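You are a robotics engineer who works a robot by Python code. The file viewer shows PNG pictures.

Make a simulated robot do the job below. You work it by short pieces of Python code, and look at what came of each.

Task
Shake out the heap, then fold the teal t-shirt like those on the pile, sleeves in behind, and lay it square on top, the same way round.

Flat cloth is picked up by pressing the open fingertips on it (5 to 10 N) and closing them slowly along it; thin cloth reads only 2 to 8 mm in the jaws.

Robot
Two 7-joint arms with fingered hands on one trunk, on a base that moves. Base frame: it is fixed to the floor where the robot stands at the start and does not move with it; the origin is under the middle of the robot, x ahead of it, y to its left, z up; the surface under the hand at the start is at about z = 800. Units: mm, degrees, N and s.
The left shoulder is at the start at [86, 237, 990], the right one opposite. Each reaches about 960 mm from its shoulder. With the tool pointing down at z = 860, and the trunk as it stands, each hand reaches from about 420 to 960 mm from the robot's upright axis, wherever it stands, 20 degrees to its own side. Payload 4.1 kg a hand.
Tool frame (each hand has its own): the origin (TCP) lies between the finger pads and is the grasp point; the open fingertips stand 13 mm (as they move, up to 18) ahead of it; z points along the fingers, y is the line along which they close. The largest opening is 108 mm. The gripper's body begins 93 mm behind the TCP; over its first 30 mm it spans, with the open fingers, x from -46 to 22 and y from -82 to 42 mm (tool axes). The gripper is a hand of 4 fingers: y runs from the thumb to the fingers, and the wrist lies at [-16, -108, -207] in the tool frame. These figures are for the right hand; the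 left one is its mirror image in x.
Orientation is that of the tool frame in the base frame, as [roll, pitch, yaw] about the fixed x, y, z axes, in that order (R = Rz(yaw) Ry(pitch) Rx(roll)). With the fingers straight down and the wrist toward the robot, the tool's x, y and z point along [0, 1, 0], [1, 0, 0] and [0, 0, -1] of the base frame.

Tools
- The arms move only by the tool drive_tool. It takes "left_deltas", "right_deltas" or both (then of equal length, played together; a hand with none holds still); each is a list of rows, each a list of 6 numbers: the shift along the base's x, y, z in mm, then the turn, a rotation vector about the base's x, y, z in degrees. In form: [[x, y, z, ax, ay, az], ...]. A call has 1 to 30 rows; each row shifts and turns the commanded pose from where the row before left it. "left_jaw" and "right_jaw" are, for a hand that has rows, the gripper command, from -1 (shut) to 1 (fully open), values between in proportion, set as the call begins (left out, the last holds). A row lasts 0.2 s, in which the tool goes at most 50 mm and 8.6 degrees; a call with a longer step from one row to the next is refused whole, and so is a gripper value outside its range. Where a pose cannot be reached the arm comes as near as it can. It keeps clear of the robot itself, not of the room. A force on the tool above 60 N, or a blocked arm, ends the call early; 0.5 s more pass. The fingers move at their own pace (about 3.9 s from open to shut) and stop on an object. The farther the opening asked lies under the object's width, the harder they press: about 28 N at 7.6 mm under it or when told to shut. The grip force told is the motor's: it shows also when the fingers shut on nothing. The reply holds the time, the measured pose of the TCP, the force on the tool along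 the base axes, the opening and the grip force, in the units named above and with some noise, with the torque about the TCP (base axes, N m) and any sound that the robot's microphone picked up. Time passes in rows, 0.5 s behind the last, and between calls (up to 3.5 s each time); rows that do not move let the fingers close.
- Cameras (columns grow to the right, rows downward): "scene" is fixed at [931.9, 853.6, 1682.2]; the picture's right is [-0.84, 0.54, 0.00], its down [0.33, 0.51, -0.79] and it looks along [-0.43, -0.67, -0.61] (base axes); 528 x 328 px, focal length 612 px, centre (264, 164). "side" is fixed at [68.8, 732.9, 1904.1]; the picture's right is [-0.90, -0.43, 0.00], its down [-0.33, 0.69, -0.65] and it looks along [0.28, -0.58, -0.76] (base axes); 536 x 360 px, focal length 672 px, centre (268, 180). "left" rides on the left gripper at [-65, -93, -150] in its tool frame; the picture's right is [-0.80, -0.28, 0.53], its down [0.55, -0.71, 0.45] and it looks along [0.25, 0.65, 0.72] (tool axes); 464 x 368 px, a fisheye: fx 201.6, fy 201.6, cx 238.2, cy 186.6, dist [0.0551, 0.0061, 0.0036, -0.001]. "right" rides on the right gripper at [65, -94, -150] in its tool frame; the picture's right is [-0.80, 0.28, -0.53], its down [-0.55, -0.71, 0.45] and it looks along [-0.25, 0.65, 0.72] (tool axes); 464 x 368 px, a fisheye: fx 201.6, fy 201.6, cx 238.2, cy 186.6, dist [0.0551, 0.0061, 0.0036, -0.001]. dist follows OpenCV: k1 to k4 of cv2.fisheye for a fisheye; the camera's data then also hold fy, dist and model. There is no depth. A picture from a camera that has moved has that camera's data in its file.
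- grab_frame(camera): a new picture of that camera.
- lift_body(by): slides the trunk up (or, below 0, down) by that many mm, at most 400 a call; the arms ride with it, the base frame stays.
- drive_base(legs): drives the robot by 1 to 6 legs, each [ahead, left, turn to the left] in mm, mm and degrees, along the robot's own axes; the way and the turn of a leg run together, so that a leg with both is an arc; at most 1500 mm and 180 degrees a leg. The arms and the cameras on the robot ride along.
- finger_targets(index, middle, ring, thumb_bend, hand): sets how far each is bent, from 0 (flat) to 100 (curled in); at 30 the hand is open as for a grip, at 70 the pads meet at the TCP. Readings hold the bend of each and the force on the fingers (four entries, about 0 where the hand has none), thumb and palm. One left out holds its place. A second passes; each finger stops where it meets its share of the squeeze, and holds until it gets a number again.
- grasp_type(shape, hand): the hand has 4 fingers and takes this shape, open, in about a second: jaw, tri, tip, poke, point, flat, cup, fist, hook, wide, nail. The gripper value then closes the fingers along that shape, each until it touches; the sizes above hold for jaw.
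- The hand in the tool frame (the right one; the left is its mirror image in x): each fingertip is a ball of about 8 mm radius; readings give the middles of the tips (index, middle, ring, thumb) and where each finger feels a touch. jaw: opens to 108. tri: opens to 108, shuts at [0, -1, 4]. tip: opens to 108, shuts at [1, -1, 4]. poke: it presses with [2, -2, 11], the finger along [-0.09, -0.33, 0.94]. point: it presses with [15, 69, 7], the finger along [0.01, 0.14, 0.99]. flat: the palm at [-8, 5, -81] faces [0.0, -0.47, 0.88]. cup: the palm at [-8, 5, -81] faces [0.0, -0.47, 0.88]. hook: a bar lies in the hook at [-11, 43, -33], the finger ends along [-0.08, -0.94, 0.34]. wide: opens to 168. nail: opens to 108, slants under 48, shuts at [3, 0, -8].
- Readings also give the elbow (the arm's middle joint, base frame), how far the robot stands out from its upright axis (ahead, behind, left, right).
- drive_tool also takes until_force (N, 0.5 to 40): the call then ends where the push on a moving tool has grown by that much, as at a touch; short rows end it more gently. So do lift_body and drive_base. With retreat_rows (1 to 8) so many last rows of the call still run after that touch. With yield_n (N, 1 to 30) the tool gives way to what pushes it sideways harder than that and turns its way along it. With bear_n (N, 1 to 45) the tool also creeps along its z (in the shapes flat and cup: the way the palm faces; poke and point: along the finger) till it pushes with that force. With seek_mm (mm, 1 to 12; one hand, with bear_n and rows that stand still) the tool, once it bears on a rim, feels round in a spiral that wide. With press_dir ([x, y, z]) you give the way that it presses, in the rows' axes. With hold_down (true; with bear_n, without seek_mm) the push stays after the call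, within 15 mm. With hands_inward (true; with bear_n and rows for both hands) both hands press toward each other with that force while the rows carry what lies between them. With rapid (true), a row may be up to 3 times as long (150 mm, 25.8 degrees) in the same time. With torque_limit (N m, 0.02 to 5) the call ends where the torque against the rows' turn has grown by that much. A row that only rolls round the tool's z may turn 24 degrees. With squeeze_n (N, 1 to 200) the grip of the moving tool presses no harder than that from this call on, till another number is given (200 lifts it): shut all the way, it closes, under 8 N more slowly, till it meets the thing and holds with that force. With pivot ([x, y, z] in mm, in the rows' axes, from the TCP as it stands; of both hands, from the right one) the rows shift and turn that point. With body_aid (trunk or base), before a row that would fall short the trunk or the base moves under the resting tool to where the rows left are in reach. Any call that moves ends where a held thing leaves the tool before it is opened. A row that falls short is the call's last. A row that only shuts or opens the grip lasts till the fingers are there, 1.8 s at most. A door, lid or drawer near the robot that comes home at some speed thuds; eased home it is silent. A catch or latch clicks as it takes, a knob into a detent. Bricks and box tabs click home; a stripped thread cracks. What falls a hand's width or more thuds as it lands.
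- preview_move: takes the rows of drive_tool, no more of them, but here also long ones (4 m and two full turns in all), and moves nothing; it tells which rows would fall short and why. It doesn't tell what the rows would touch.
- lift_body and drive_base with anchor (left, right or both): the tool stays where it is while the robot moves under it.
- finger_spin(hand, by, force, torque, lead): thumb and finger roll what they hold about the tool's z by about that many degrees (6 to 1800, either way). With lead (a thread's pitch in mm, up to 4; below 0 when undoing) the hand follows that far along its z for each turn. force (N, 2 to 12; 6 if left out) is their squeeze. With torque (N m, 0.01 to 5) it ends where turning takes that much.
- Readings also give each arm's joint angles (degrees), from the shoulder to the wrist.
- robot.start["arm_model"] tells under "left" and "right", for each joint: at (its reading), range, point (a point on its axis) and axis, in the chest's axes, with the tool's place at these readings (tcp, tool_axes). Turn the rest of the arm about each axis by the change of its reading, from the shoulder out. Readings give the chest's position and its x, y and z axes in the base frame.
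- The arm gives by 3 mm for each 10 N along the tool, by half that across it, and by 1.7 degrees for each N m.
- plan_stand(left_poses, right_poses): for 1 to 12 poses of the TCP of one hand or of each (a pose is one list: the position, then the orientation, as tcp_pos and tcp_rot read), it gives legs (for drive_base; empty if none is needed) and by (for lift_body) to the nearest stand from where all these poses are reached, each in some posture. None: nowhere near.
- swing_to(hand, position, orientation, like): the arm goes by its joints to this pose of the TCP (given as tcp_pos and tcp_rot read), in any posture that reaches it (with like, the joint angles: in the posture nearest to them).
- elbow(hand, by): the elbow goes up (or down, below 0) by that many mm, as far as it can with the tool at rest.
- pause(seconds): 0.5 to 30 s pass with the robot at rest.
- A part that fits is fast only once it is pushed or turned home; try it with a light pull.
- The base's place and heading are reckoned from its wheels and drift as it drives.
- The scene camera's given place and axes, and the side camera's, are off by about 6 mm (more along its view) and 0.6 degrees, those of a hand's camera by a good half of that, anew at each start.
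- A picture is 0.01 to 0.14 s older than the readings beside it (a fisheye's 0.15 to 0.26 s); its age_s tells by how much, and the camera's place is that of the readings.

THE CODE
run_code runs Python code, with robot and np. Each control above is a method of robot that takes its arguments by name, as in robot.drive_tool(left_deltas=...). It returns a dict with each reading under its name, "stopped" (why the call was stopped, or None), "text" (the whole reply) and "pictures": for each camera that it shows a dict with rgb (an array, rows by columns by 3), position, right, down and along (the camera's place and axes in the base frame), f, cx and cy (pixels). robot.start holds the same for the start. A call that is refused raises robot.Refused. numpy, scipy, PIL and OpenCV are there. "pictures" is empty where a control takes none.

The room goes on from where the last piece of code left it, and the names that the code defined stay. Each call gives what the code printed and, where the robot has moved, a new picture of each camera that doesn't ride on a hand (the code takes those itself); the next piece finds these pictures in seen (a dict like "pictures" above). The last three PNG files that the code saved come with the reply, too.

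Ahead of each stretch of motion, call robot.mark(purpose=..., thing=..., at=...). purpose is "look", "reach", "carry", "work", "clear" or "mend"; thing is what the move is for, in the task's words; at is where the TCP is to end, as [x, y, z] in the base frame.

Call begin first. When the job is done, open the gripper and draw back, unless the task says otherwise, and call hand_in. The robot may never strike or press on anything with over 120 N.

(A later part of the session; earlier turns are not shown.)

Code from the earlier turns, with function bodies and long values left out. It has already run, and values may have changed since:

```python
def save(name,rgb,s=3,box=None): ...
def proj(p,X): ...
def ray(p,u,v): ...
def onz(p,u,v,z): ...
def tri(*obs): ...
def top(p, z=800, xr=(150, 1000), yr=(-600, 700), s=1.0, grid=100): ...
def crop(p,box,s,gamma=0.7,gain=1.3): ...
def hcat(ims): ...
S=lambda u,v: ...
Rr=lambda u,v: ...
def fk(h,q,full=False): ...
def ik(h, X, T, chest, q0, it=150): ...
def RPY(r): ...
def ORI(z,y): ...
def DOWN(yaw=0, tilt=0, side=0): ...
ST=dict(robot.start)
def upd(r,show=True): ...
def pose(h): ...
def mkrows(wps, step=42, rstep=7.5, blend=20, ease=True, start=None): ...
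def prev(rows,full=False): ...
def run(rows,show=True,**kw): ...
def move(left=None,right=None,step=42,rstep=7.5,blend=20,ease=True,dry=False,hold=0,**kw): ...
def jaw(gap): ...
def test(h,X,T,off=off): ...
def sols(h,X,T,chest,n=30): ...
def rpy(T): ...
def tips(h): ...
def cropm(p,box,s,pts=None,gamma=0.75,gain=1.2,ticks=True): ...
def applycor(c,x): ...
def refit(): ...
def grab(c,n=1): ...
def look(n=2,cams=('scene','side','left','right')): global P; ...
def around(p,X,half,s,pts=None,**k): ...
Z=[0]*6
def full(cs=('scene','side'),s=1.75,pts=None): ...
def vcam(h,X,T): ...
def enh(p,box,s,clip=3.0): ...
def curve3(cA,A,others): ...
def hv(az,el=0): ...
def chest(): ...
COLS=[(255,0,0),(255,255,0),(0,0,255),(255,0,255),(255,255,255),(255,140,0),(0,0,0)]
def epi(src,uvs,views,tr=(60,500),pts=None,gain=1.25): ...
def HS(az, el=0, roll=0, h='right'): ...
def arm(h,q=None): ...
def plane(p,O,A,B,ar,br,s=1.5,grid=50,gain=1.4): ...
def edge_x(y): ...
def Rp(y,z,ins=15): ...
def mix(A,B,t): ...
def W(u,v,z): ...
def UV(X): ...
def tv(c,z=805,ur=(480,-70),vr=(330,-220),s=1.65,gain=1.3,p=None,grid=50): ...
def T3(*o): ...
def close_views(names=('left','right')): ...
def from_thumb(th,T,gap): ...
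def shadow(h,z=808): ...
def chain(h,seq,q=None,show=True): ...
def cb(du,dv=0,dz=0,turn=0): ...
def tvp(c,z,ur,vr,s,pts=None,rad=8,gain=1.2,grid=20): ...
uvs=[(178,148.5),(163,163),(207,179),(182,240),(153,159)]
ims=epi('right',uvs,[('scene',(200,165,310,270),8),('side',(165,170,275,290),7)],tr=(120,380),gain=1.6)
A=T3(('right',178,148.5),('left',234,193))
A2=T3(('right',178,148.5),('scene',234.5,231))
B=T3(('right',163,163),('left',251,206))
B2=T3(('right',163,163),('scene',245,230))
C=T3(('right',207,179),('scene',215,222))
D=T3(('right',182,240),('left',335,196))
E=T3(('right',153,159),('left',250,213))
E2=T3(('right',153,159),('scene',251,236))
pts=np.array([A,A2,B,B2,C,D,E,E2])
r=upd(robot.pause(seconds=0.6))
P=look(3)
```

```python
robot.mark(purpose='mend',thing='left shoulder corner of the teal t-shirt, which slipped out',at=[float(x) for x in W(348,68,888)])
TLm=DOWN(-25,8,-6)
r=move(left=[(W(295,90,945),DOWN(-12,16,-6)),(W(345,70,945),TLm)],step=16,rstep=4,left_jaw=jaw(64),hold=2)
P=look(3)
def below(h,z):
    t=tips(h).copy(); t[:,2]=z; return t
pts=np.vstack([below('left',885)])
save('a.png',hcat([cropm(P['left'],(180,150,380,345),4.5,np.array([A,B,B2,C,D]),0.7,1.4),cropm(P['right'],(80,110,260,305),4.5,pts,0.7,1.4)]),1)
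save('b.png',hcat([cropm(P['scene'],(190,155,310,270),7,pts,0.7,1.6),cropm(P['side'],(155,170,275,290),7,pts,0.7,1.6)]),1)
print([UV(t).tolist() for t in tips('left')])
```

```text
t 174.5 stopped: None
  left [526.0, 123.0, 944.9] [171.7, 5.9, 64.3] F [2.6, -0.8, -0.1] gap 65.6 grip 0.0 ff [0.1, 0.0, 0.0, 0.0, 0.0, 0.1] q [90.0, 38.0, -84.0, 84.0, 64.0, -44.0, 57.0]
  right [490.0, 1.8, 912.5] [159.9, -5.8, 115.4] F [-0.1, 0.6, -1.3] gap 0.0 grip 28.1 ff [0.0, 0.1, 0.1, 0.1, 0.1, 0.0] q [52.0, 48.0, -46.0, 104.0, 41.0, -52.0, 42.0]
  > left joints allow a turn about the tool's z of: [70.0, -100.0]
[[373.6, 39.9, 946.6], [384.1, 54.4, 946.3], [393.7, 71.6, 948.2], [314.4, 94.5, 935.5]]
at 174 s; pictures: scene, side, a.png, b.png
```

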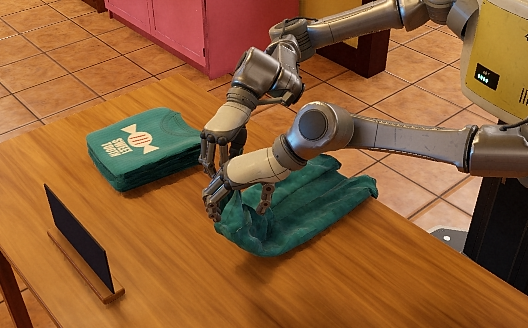

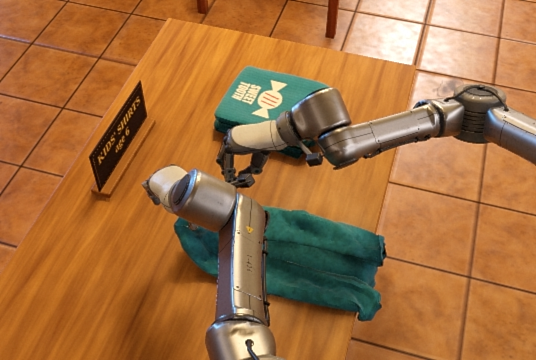

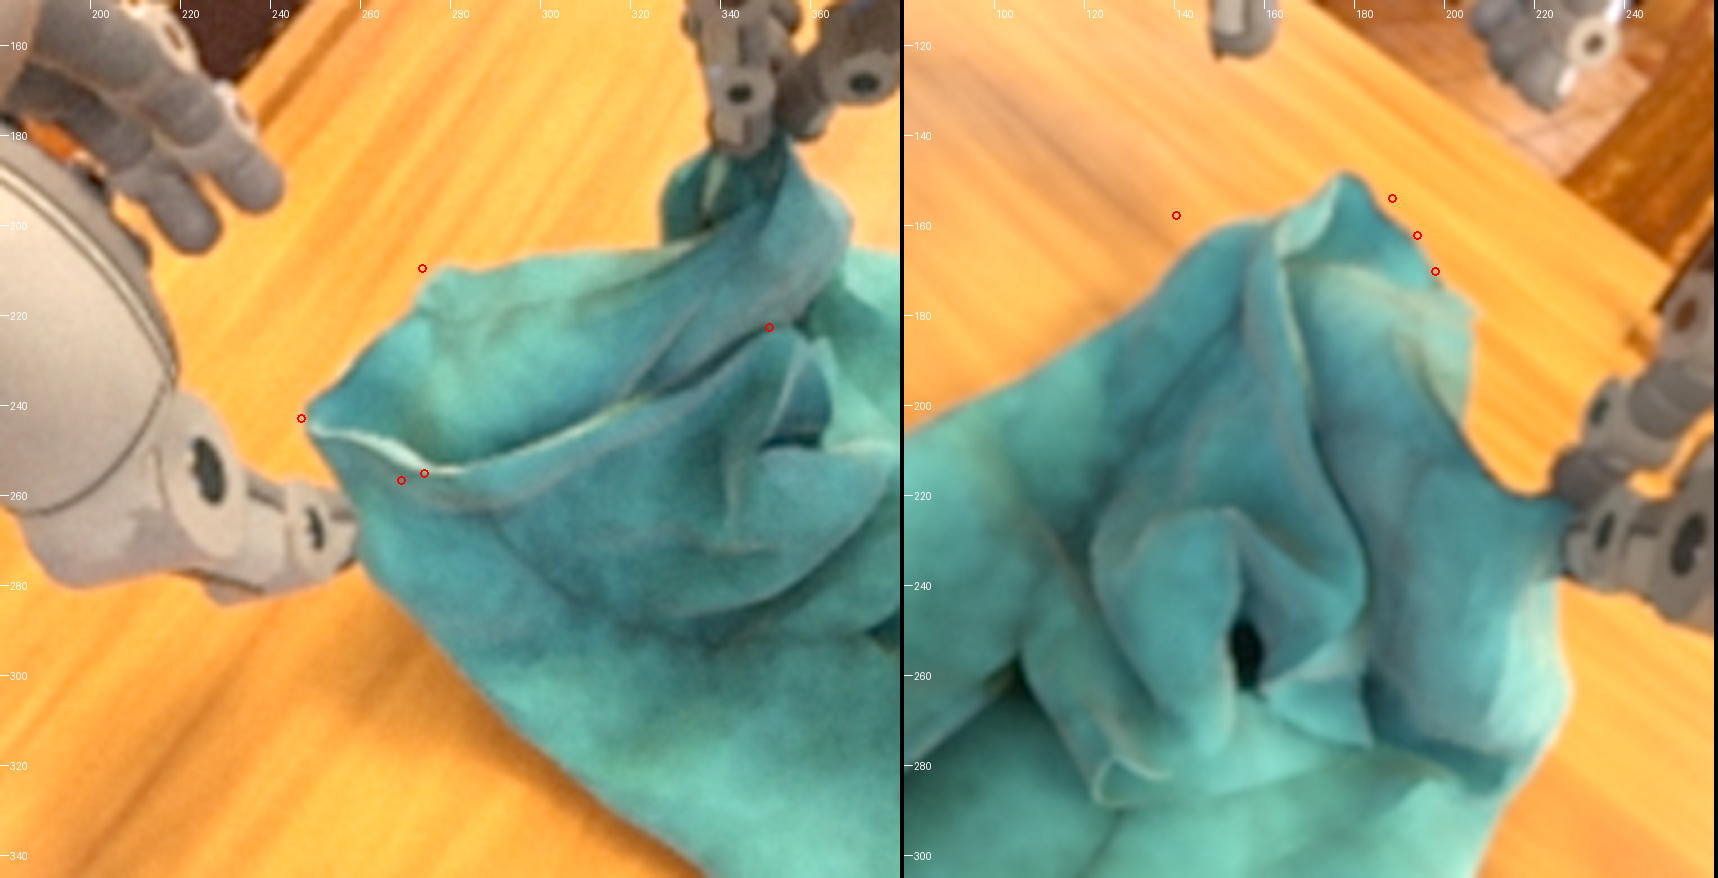

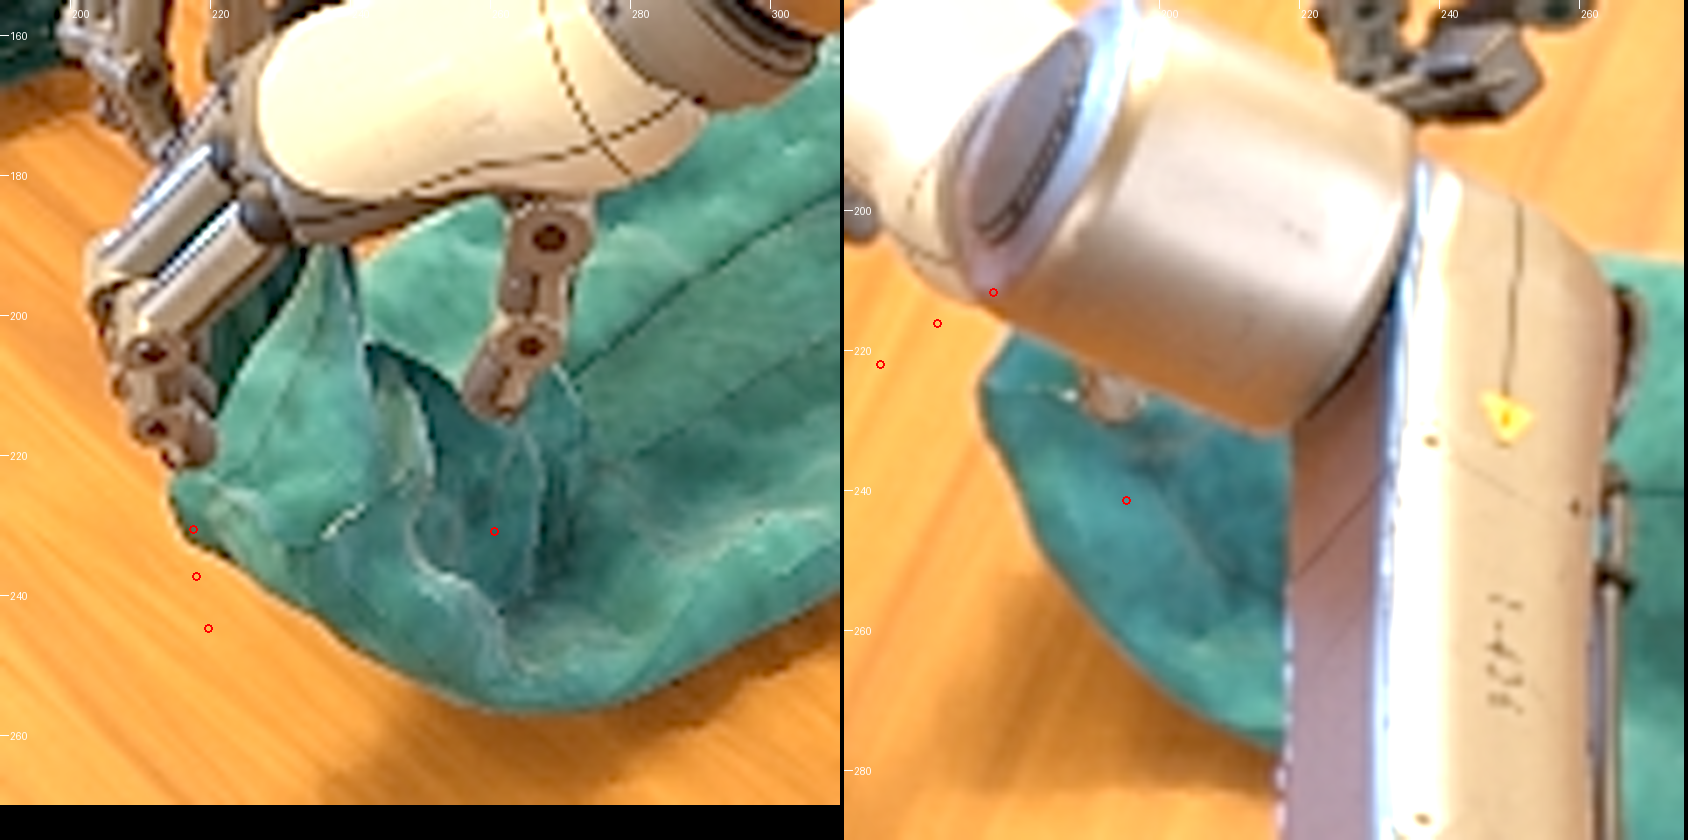

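```python
uvs=[(248.5,243),(262,246.5),(276,254),(288,264),(272,220),(278,209.5),(305,281),(320,240)]
COLS=[(255,0,0),(255,255,0),(0,0,255),(255,0,255),(255,255,255),(255,140,0),(0,0,0),(0,255,0)]
ims=epi('left',uvs,[('left',(230,190,350,310),6.5),('right',(110,130,230,250),6.5)],tr=(120,330),gain=1.4)
save('a.png',hcat(ims),1)
for t in (-10,-20,-28):
    r=move(left=[(W(350,64,884),DOWN(-27,t,-4))],dry=True,step=14)
```

```text
6 rows
preview: every row is in reach
left fingertips at the last pose, as now bent (base frame): [[562.0, 92.0, 872.0], [571.0, 109.0, 872.0], [580.0, 125.0, 875.0], [498.0, 140.0, 888.0]]
6 rows
preview: every row is in reach
left fingertips at the last pose, as now bent (base frame): [[560.0, 94.0, 866.0], [569.0, 111.0, 866.0], [578.0, 126.0, 868.0], [499.0, 139.0, 894.0]]
7 rows
preview: left hand would fall short: row 6, 7 (row 6: the arm is stretched; short by 10.0 mm and 6.0 degrees; no clear posture reaches the last pose from here; it does with the base 100.0 mm ahead and 0.0 to the left; it does with the tool turned by [8.0, -28.0, -9.0] degrees about the base axes; with body_aid the robot looks for a place from which the rows are in reach)
left fingertips at the last pose, as now bent (base frame): [[557.0, 95.0, 861.0], [566.0, 112.0, 861.0], [575.0, 128.0, 863.0], [501.0, 139.0, 900.0]]
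at 174 s; pictures: scene, side, a.png
```

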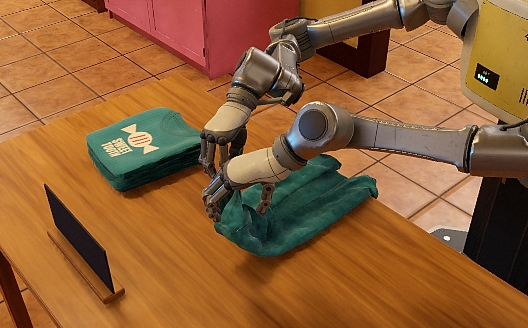

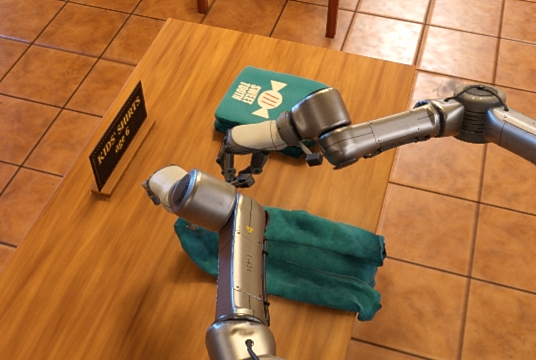

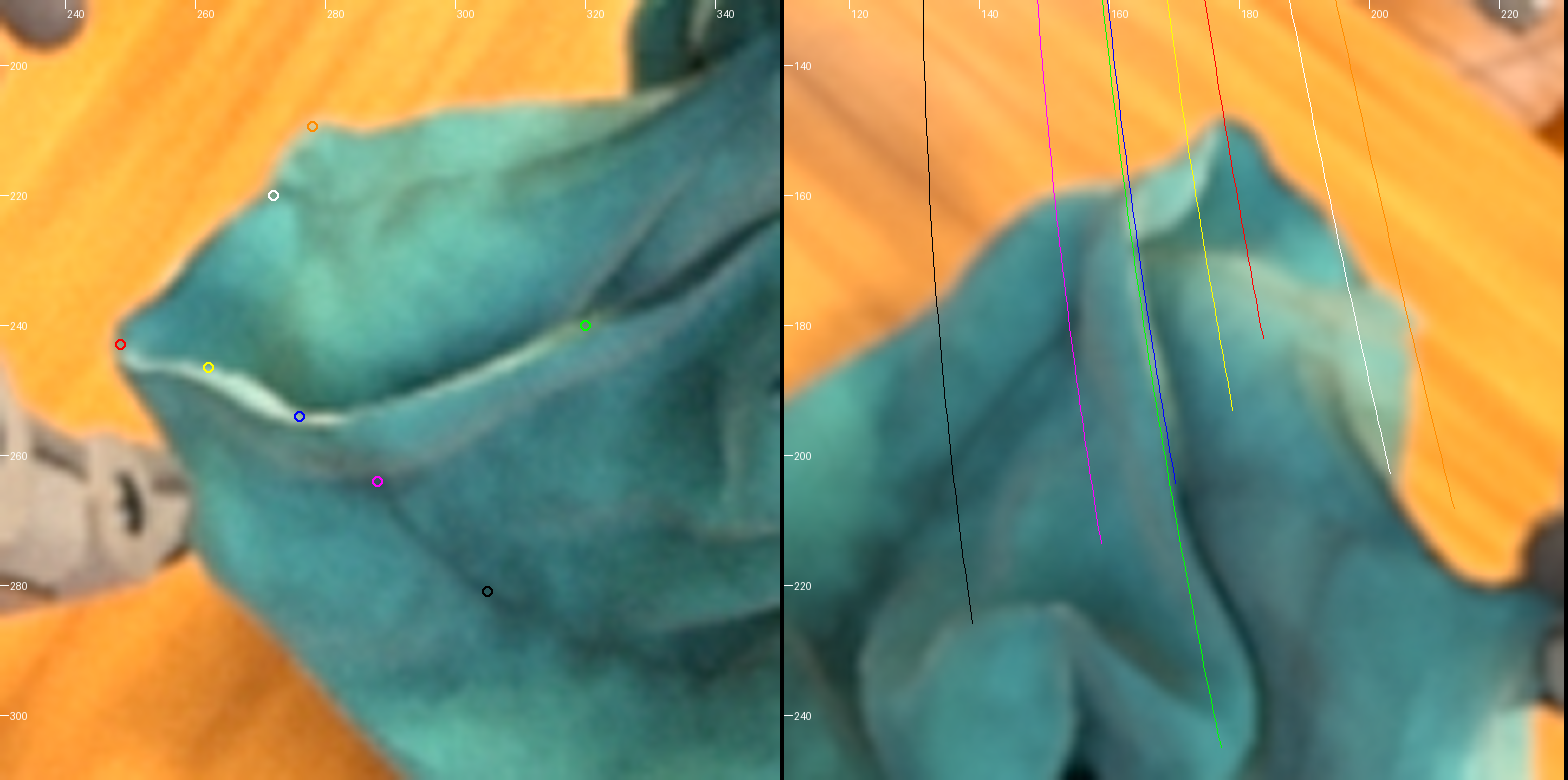

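```python
Q=[T3(('left',)+a,('right',)+b) for a,b in [((248.5,243),(177.5,149)),((262,246.5),(173,160)),((276,254),(164,166)),((288,264),(154,181)),((272,220),(197,173)),((278,209.5),(206.5,179)),((305,281),(135,203)),((320,240),(169,207))]]
```

```text
[357.7  74.3 901.3] [537.7 129.3 901.3] [[0.1, 0.2], [0.2, -0.0]]
[347.4  68.4 890.2] [528.4 121.9 890.2] [[0.1, 0.2], [0.2, -0.0]]
[328.6  67.3 887.5] [510.  117.9 887.5] [[0.0, 0.1], [0.1, -0.0]]
[319.6  67.7 866.2] [501.1 116.9 866.2] [[0.0, 0.0], [0.0, -0.0]]
[357.   34.6 890.6] [543.2  90.  890.6] [[-0.0, -0.2], [-0.2, 0.0]]
[357.4  19.7 891.9] [545.9  75.4 891.9] [[-0.1, -0.3], [-0.2, 0.1]]
[301.7  72.3 832.2] [482.7 118.6 832.2] [[0.2, 0.5], [0.5, -0.1]]
[299.9  26.9 868.8] [488.   73.5 868.8] [[0.1, 0.3], [0.4, -0.1]]
at 174 s; pictures: none, as the robot has not moved
```

```python
TLm=DOWN(-33,-12,-4)
r=move(left=[(W(349,63,915),mix(pose('left')[1],TLm,0.7)),(W(346,63,884),TLm)],step=14,rstep=5)
P=look(2)
save('a.png',hcat([cropm(P['left'],(180,150,380,345),4.5,None,0.7,1.4),cropm(P['right'],(80,110,260,305),4.5,[pose('left')[0]],0.7,1.4)]),1)
save('b.png',hcat([cropm(P['scene'],(190,155,310,270),7,None,0.7,1.6),cropm(P['side'],(155,170,275,290),7,None,0.7,1.6)]),1)
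print([UV(t).tolist() for t in tips('left')])
```

```text
t 176.4 stopped: None
  left [528.2, 116.6, 883.5] [-167.9, 3.9, 57.7] F [1.1, 0.7, 0.9] gap 65.6 grip 0.0 ff [0.1, 0.0, 0.0, 0.1, 0.0, 0.1] q [92.0, 22.0, -83.0, 54.0, 94.0, -58.0, 20.0]
  right [489.9, 1.8, 912.4] [159.9, -5.8, 115.4] F [0.0, -0.7, -1.8] gap 0.0 grip 27.5 ff [0.0, 0.1, 0.1, 0.1, 0.0, 0.0] q [52.0, 48.0, -46.0, 104.0, 41.0, -52.0, 43.0]
  > left joints allow a turn about the tool's z of: [20.0, -60.0]
[[368.8, 30.9, 870.8], [381.2, 43.7, 870.9], [393.8, 58.7, 873.9], [319.0, 92.6, 888.4]]
at 176 s; pictures: scene, side, a.png, b.png
```

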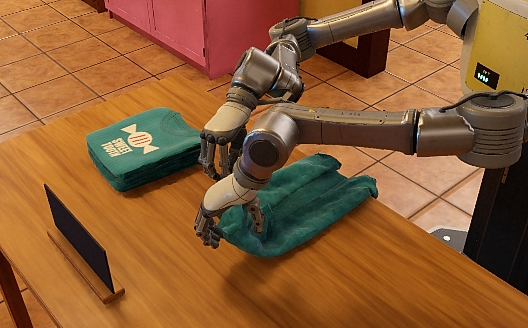

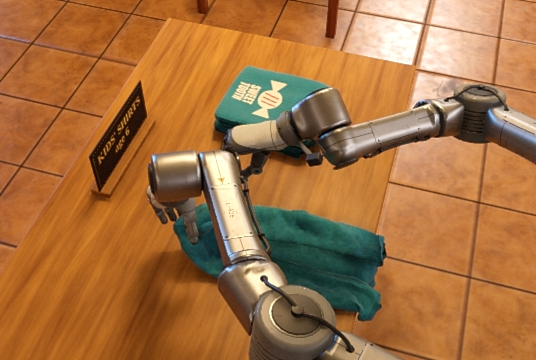

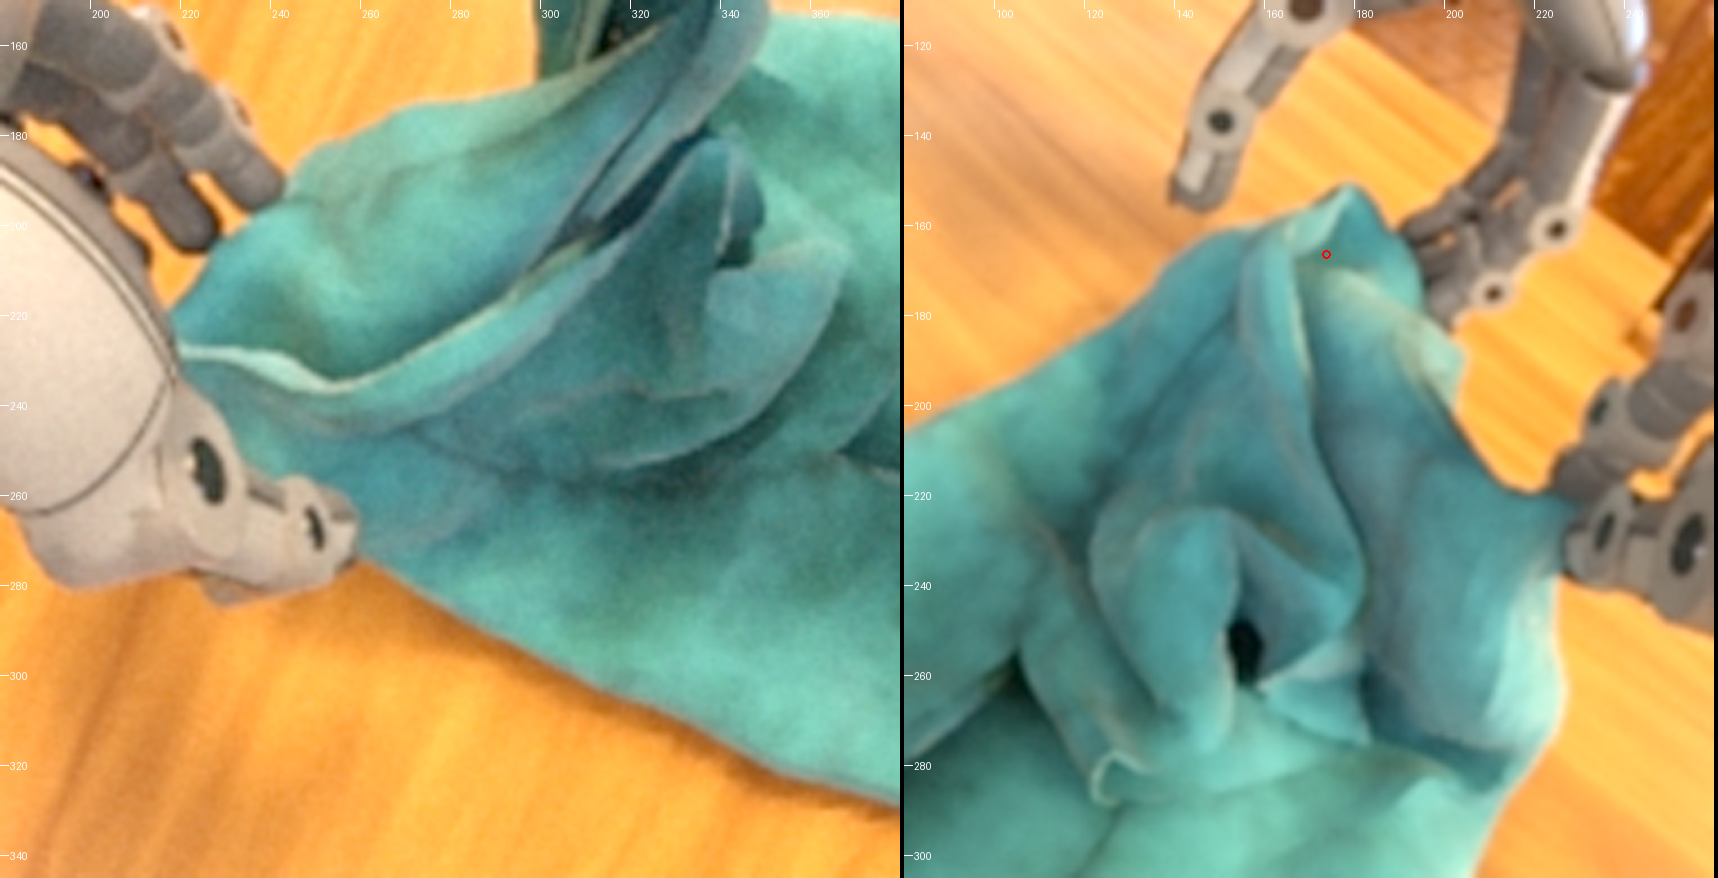

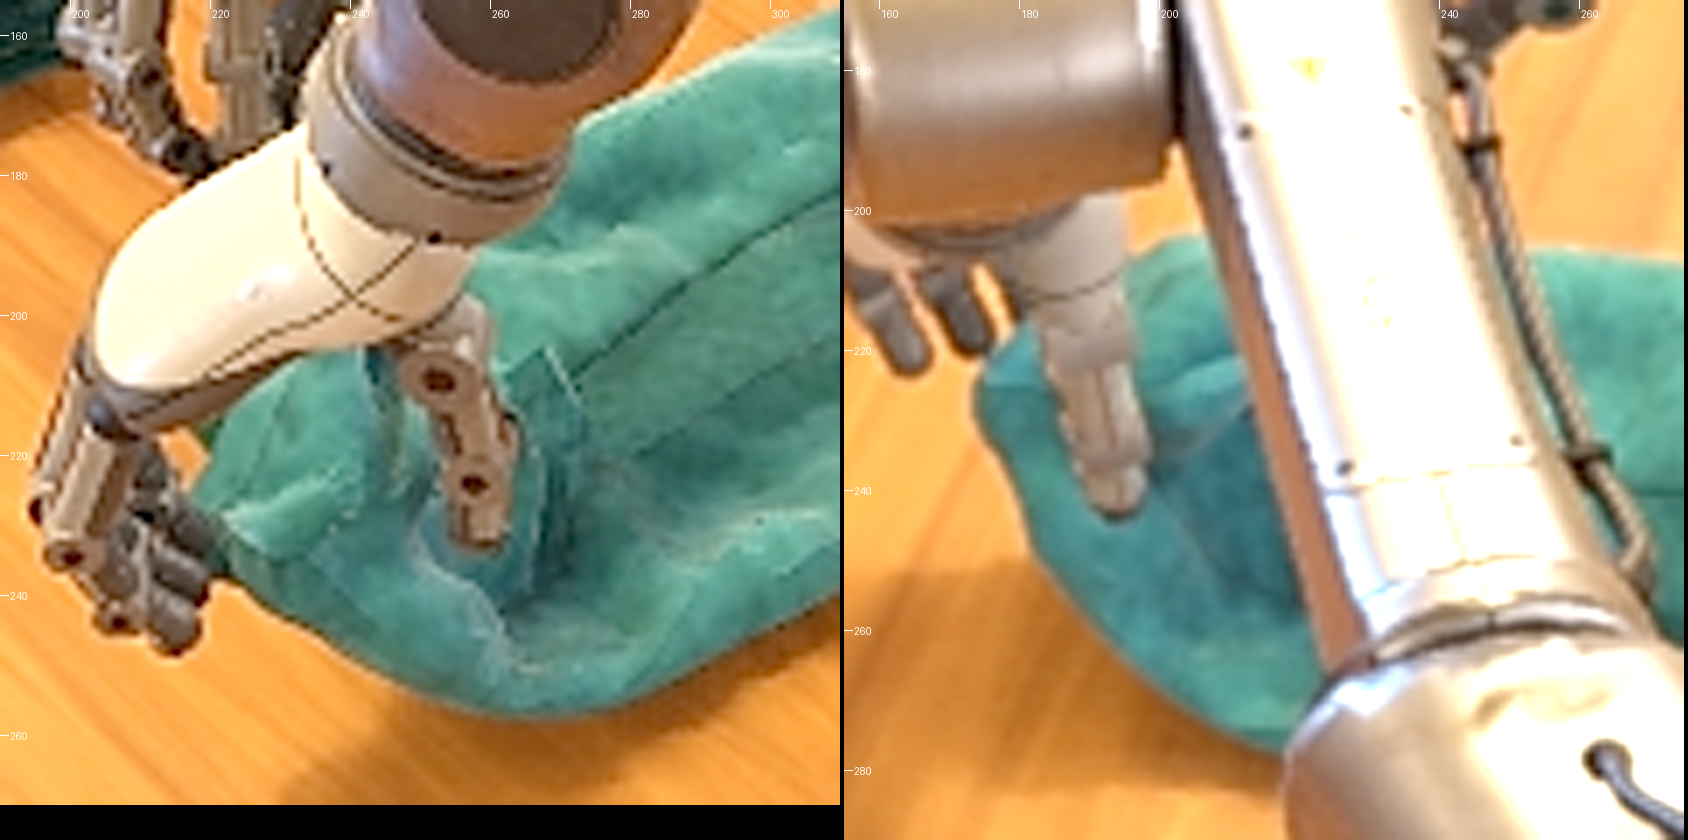

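```python
rows=mkrows({'left':[(W(344,62,875.5),TLm)]},step=5,ease=False)
rows['left']+=[Z]*5
r=run(rows,left_jaw=-1)
P=look(2)
save('a.png',hcat([cropm(P['left'],(180,150,380,345),4.5,None,0.7,1.4),cropm(P['right'],(80,110,260,305),4.5,None,0.7,1.4)]),1)
save('b.png',hcat([cropm(P['scene'],(190,155,310,270),7,None,0.7,1.6),cropm(P['side'],(155,170,275,290),7,None,0.7,1.6)]),1)
print(ST['left_fingertips'],ST['left_bend'])
```

```text
t 179.0 stopped: None
  left [525.8, 115.3, 875.7] [-167.9, 3.9, 57.7] F [1.7, -0.1, 0.4] gap 0.0 grip 9.5 ff [0.1, 0.0, 0.0, 0.0, 0.0, 0.0] q [91.0, 22.0, -84.0, 55.0, 93.0, -58.0, 21.0]
  right [489.9, 1.7, 912.5] [159.9, -5.8, 115.4] F [0.0, -0.6, -1.8] gap 0.0 grip 28.2 ff [0.0, 0.1, 0.1, 0.1, 0.0, 0.0] q [52.0, 48.0, -46.0, 104.0, 41.0, -52.0, 43.0]
  > left joints allow a turn about the tool's z of: [20.0, -60.0]
[[-9.5, 3.0, 4.3], [8.3, 5.0, 5.8], [27.6, 0.8, 1.0], [-0.6, -13.6, 4.7]] [69.0, 70.0, 71.0, 70.0]
at 179 s; pictures: scene, side, a.png, b.png
```

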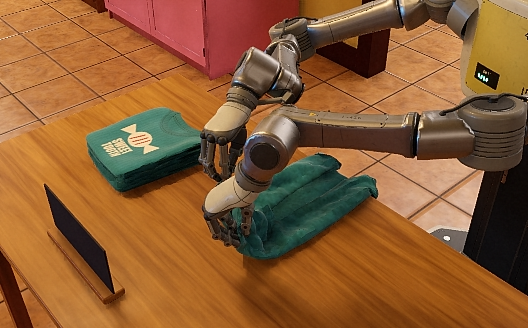

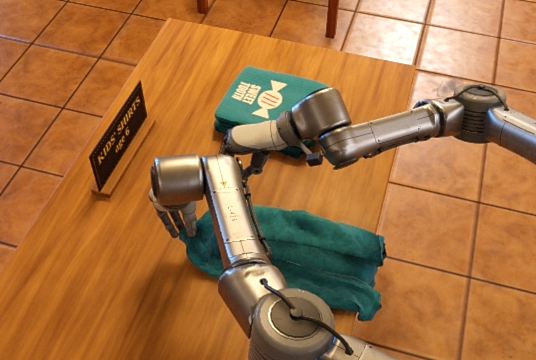

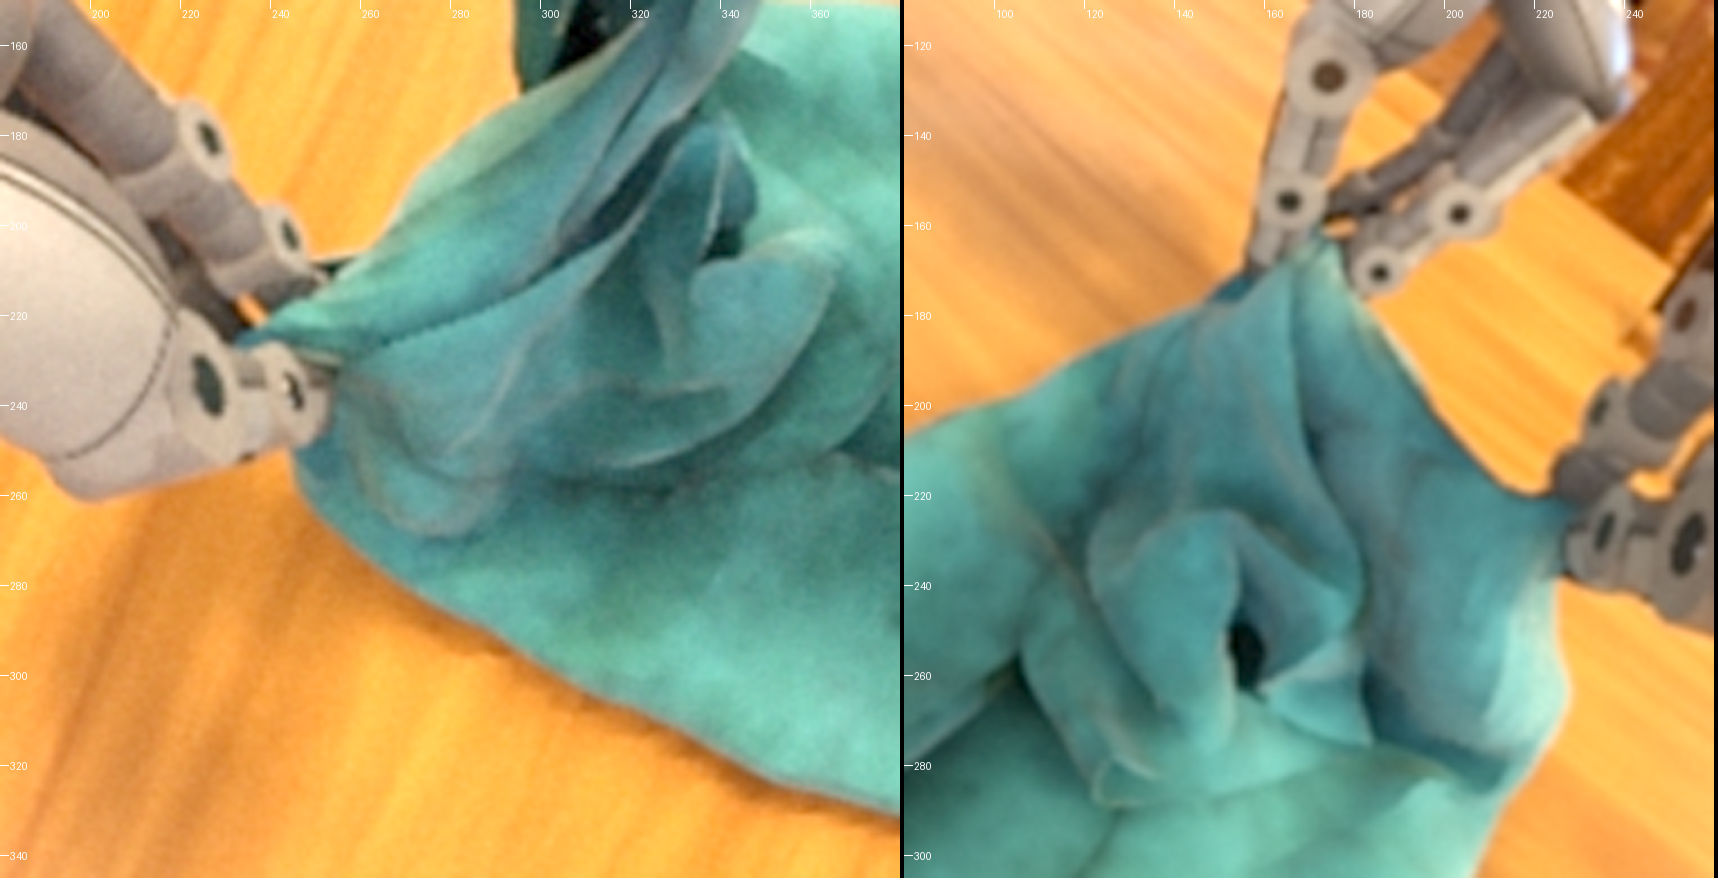

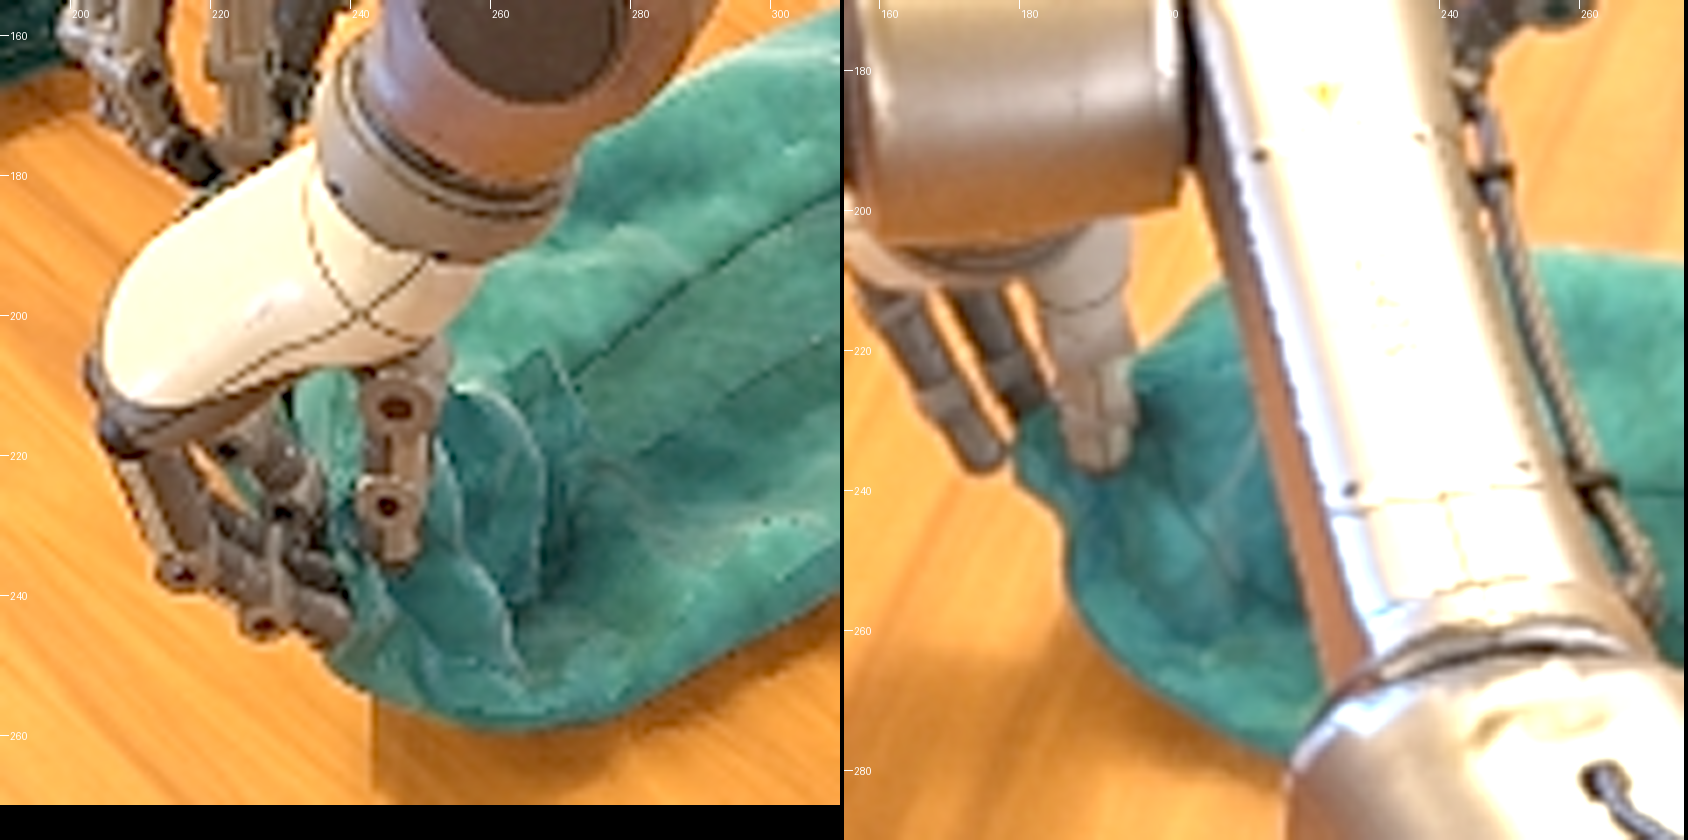

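```python
robot.mark(purpose='work',thing='fold the teal t-shirt in half, collar end over onto the hem',at=[float(x) for x in W(-25,78,835)])
L=[(W(322,72,900),DOWN(-22,4,-5)),(W(283,81,940),DOWN(-10,22,-6))]
R=[(W(290,-44,920),DOWN(23,20,6)),(W(285,-45,940),DOWN(24,22,6))]
r=move(left=L,right=R,step=14,rstep=5)
P=look(2)
save('a.png',hcat([cropm(P['left'],(190,120,420,345),4,None,0.7,1.4),cropm(P['right'],(60,120,290,345),4,None,0.7,1.4)]),1)
save('b.png',hcat([cropm(P['scene'],(180,120,400,290),4.4,None,0.7,1.5),cropm(P['side'],(155,150,400,340),3.6,None,0.7,1.5)]),1)
```

```text
t 182.3 stopped: None
  left [462.5, 124.6, 940.0] [157.9, 5.9, 77.7] F [3.0, 0.0, 0.0] gap 0.0 grip 27.5 ff [0.0, 0.1, 0.0, 0.1, 0.0, 0.1] q [82.0, 42.0, -85.0, 106.0, 24.0, -62.0, 96.0]
  right [484.7, 0.5, 939.9] [157.9, -5.5, 116.1] F [0.3, 0.1, -2.3] gap 0.0 grip 28.6 ff [0.0, 0.1, 0.0, 0.0, 0.0, 0.1] q [53.0, 49.0, -44.0, 106.0, 41.0, -53.0, 43.0]
  > left joints allow a turn about the tool's z of: [260.0, -110.0]
  > right joints allow a turn about the tool's z of: [70.0, -190.0]
at 182 s; pictures: scene, side, a.png, b.png
```

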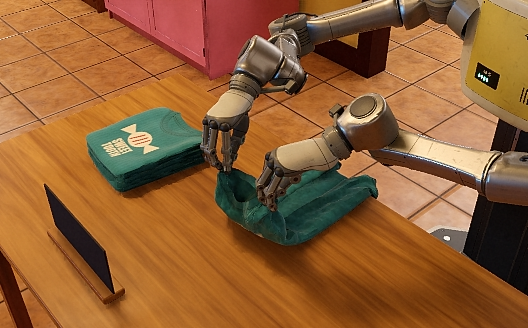

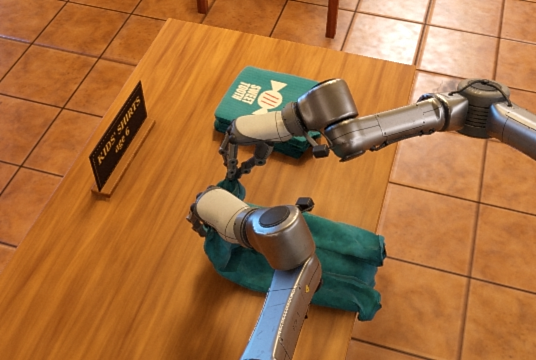

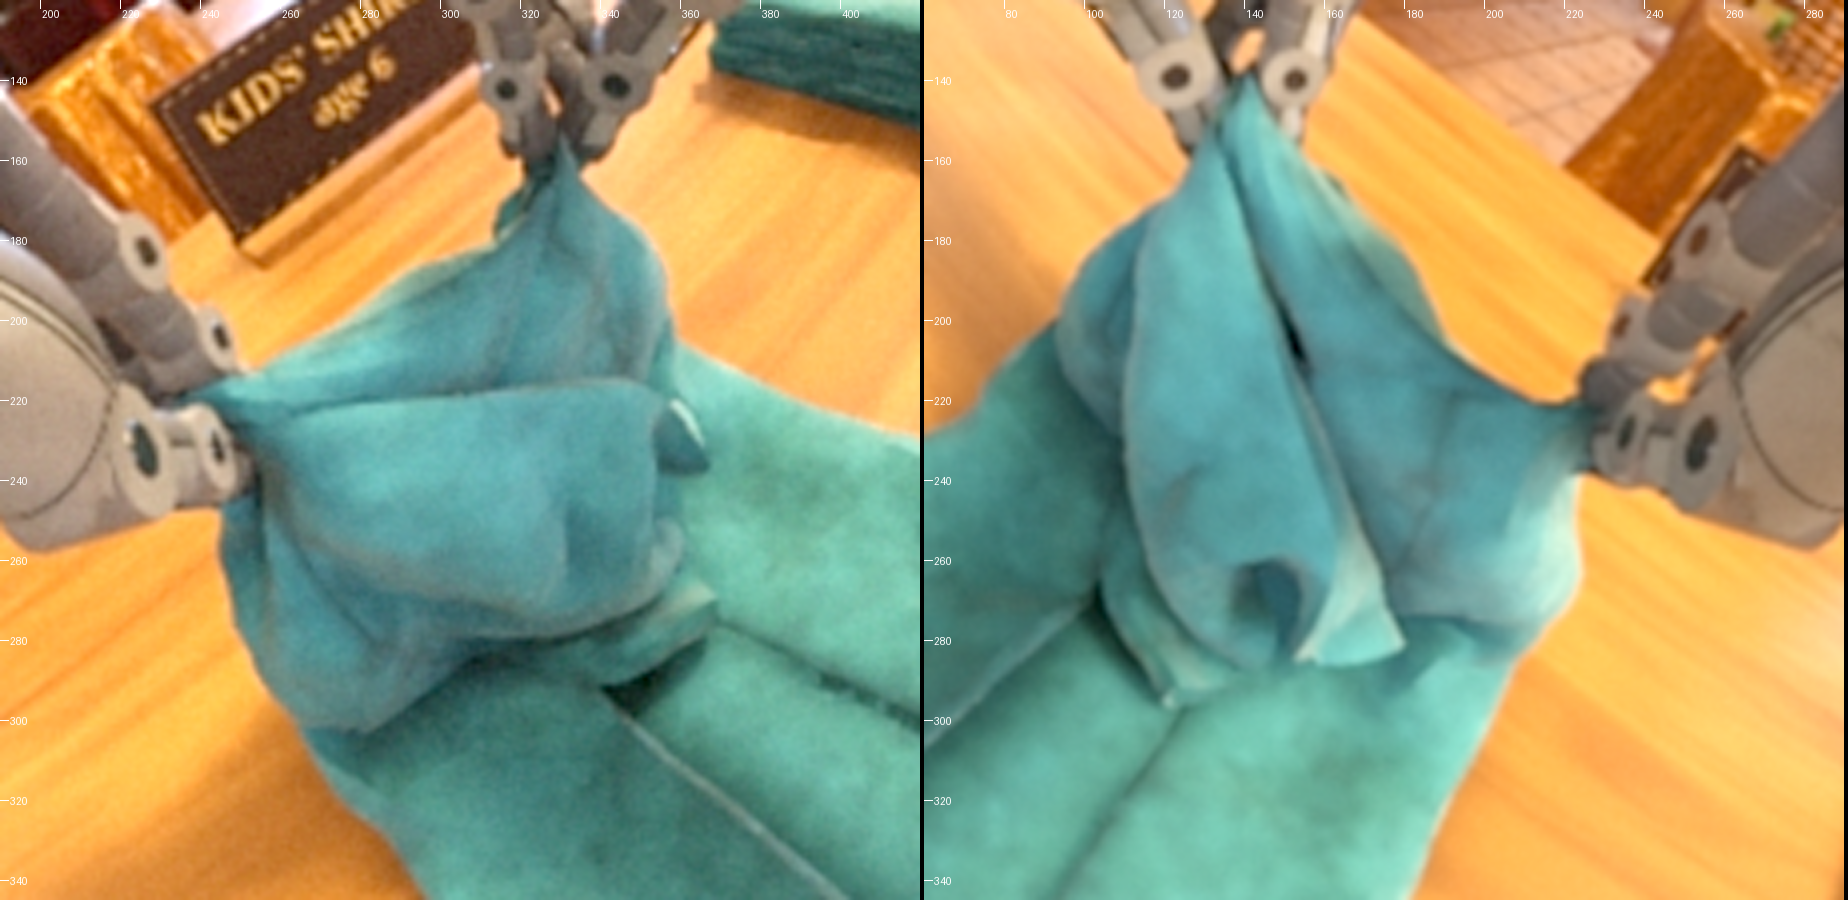

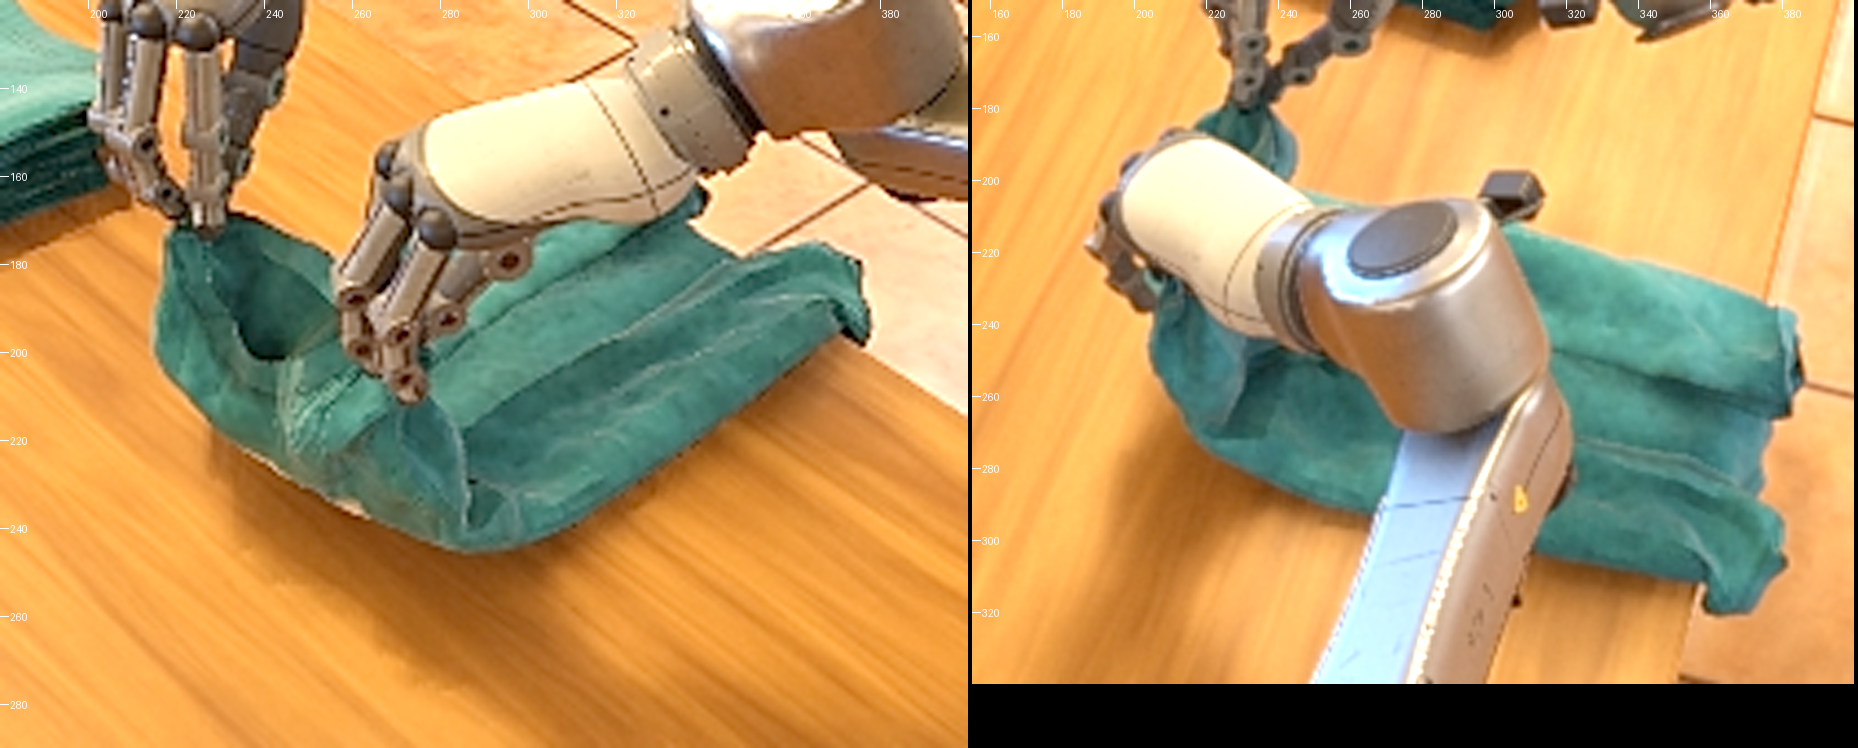

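```python
Pb=P
r=upd(robot.drive_base(legs=[[-197,-33,0]]))
P=look(2)
for h in ('left','right'): print(h,UV(pose(h)[0]))
print(ST['robot x, y, heading'])
save('a.png',hcat([cropm(P['left'],(190,120,420,345),4,None,0.7,1.4),cropm(P['right'],(60,120,290,345),4,None,0.7,1.4)]),1)
save('b.png',hcat([cropm(P['scene'],(200,90,420,270),4.4,None,0.7,1.5),cropm(P['side'],(200,150,445,340),3.6,None,0.7,1.5)]),1)
save('c.png',hcat([tv('scene',815,s=1.6),tv('side',815,s=1.6)]),1)
```

```text
t 187.1 stopped: None
  left [265.0, 91.0, 939.1] [157.9, 5.8, 77.7] F [1.0, -0.9, 0.2] gap 0.0 grip 28.2 ff [0.1, 0.0, 0.0, 0.0, 0.0, 0.1] q [82.0, 42.0, -85.0, 106.0, 24.0, -62.0, 96.0]
  right [287.0, -32.7, 939.2] [158.0, -5.5, 116.1] F [0.9, 0.1, -1.5] gap 0.0 grip 27.9 ff [0.1, 0.0, 0.0, 0.1, 0.0, 0.0] q [53.0, 49.0, -44.0, 106.0, 41.0, -53.0, 43.0]
left [ 82.4  79.1 939.1]
right [ 84.8 -46.5 939.2]
[-473.1, 102.7, 0.5]
at 187 s; pictures: scene, side, a.png, b.png, c.png
```

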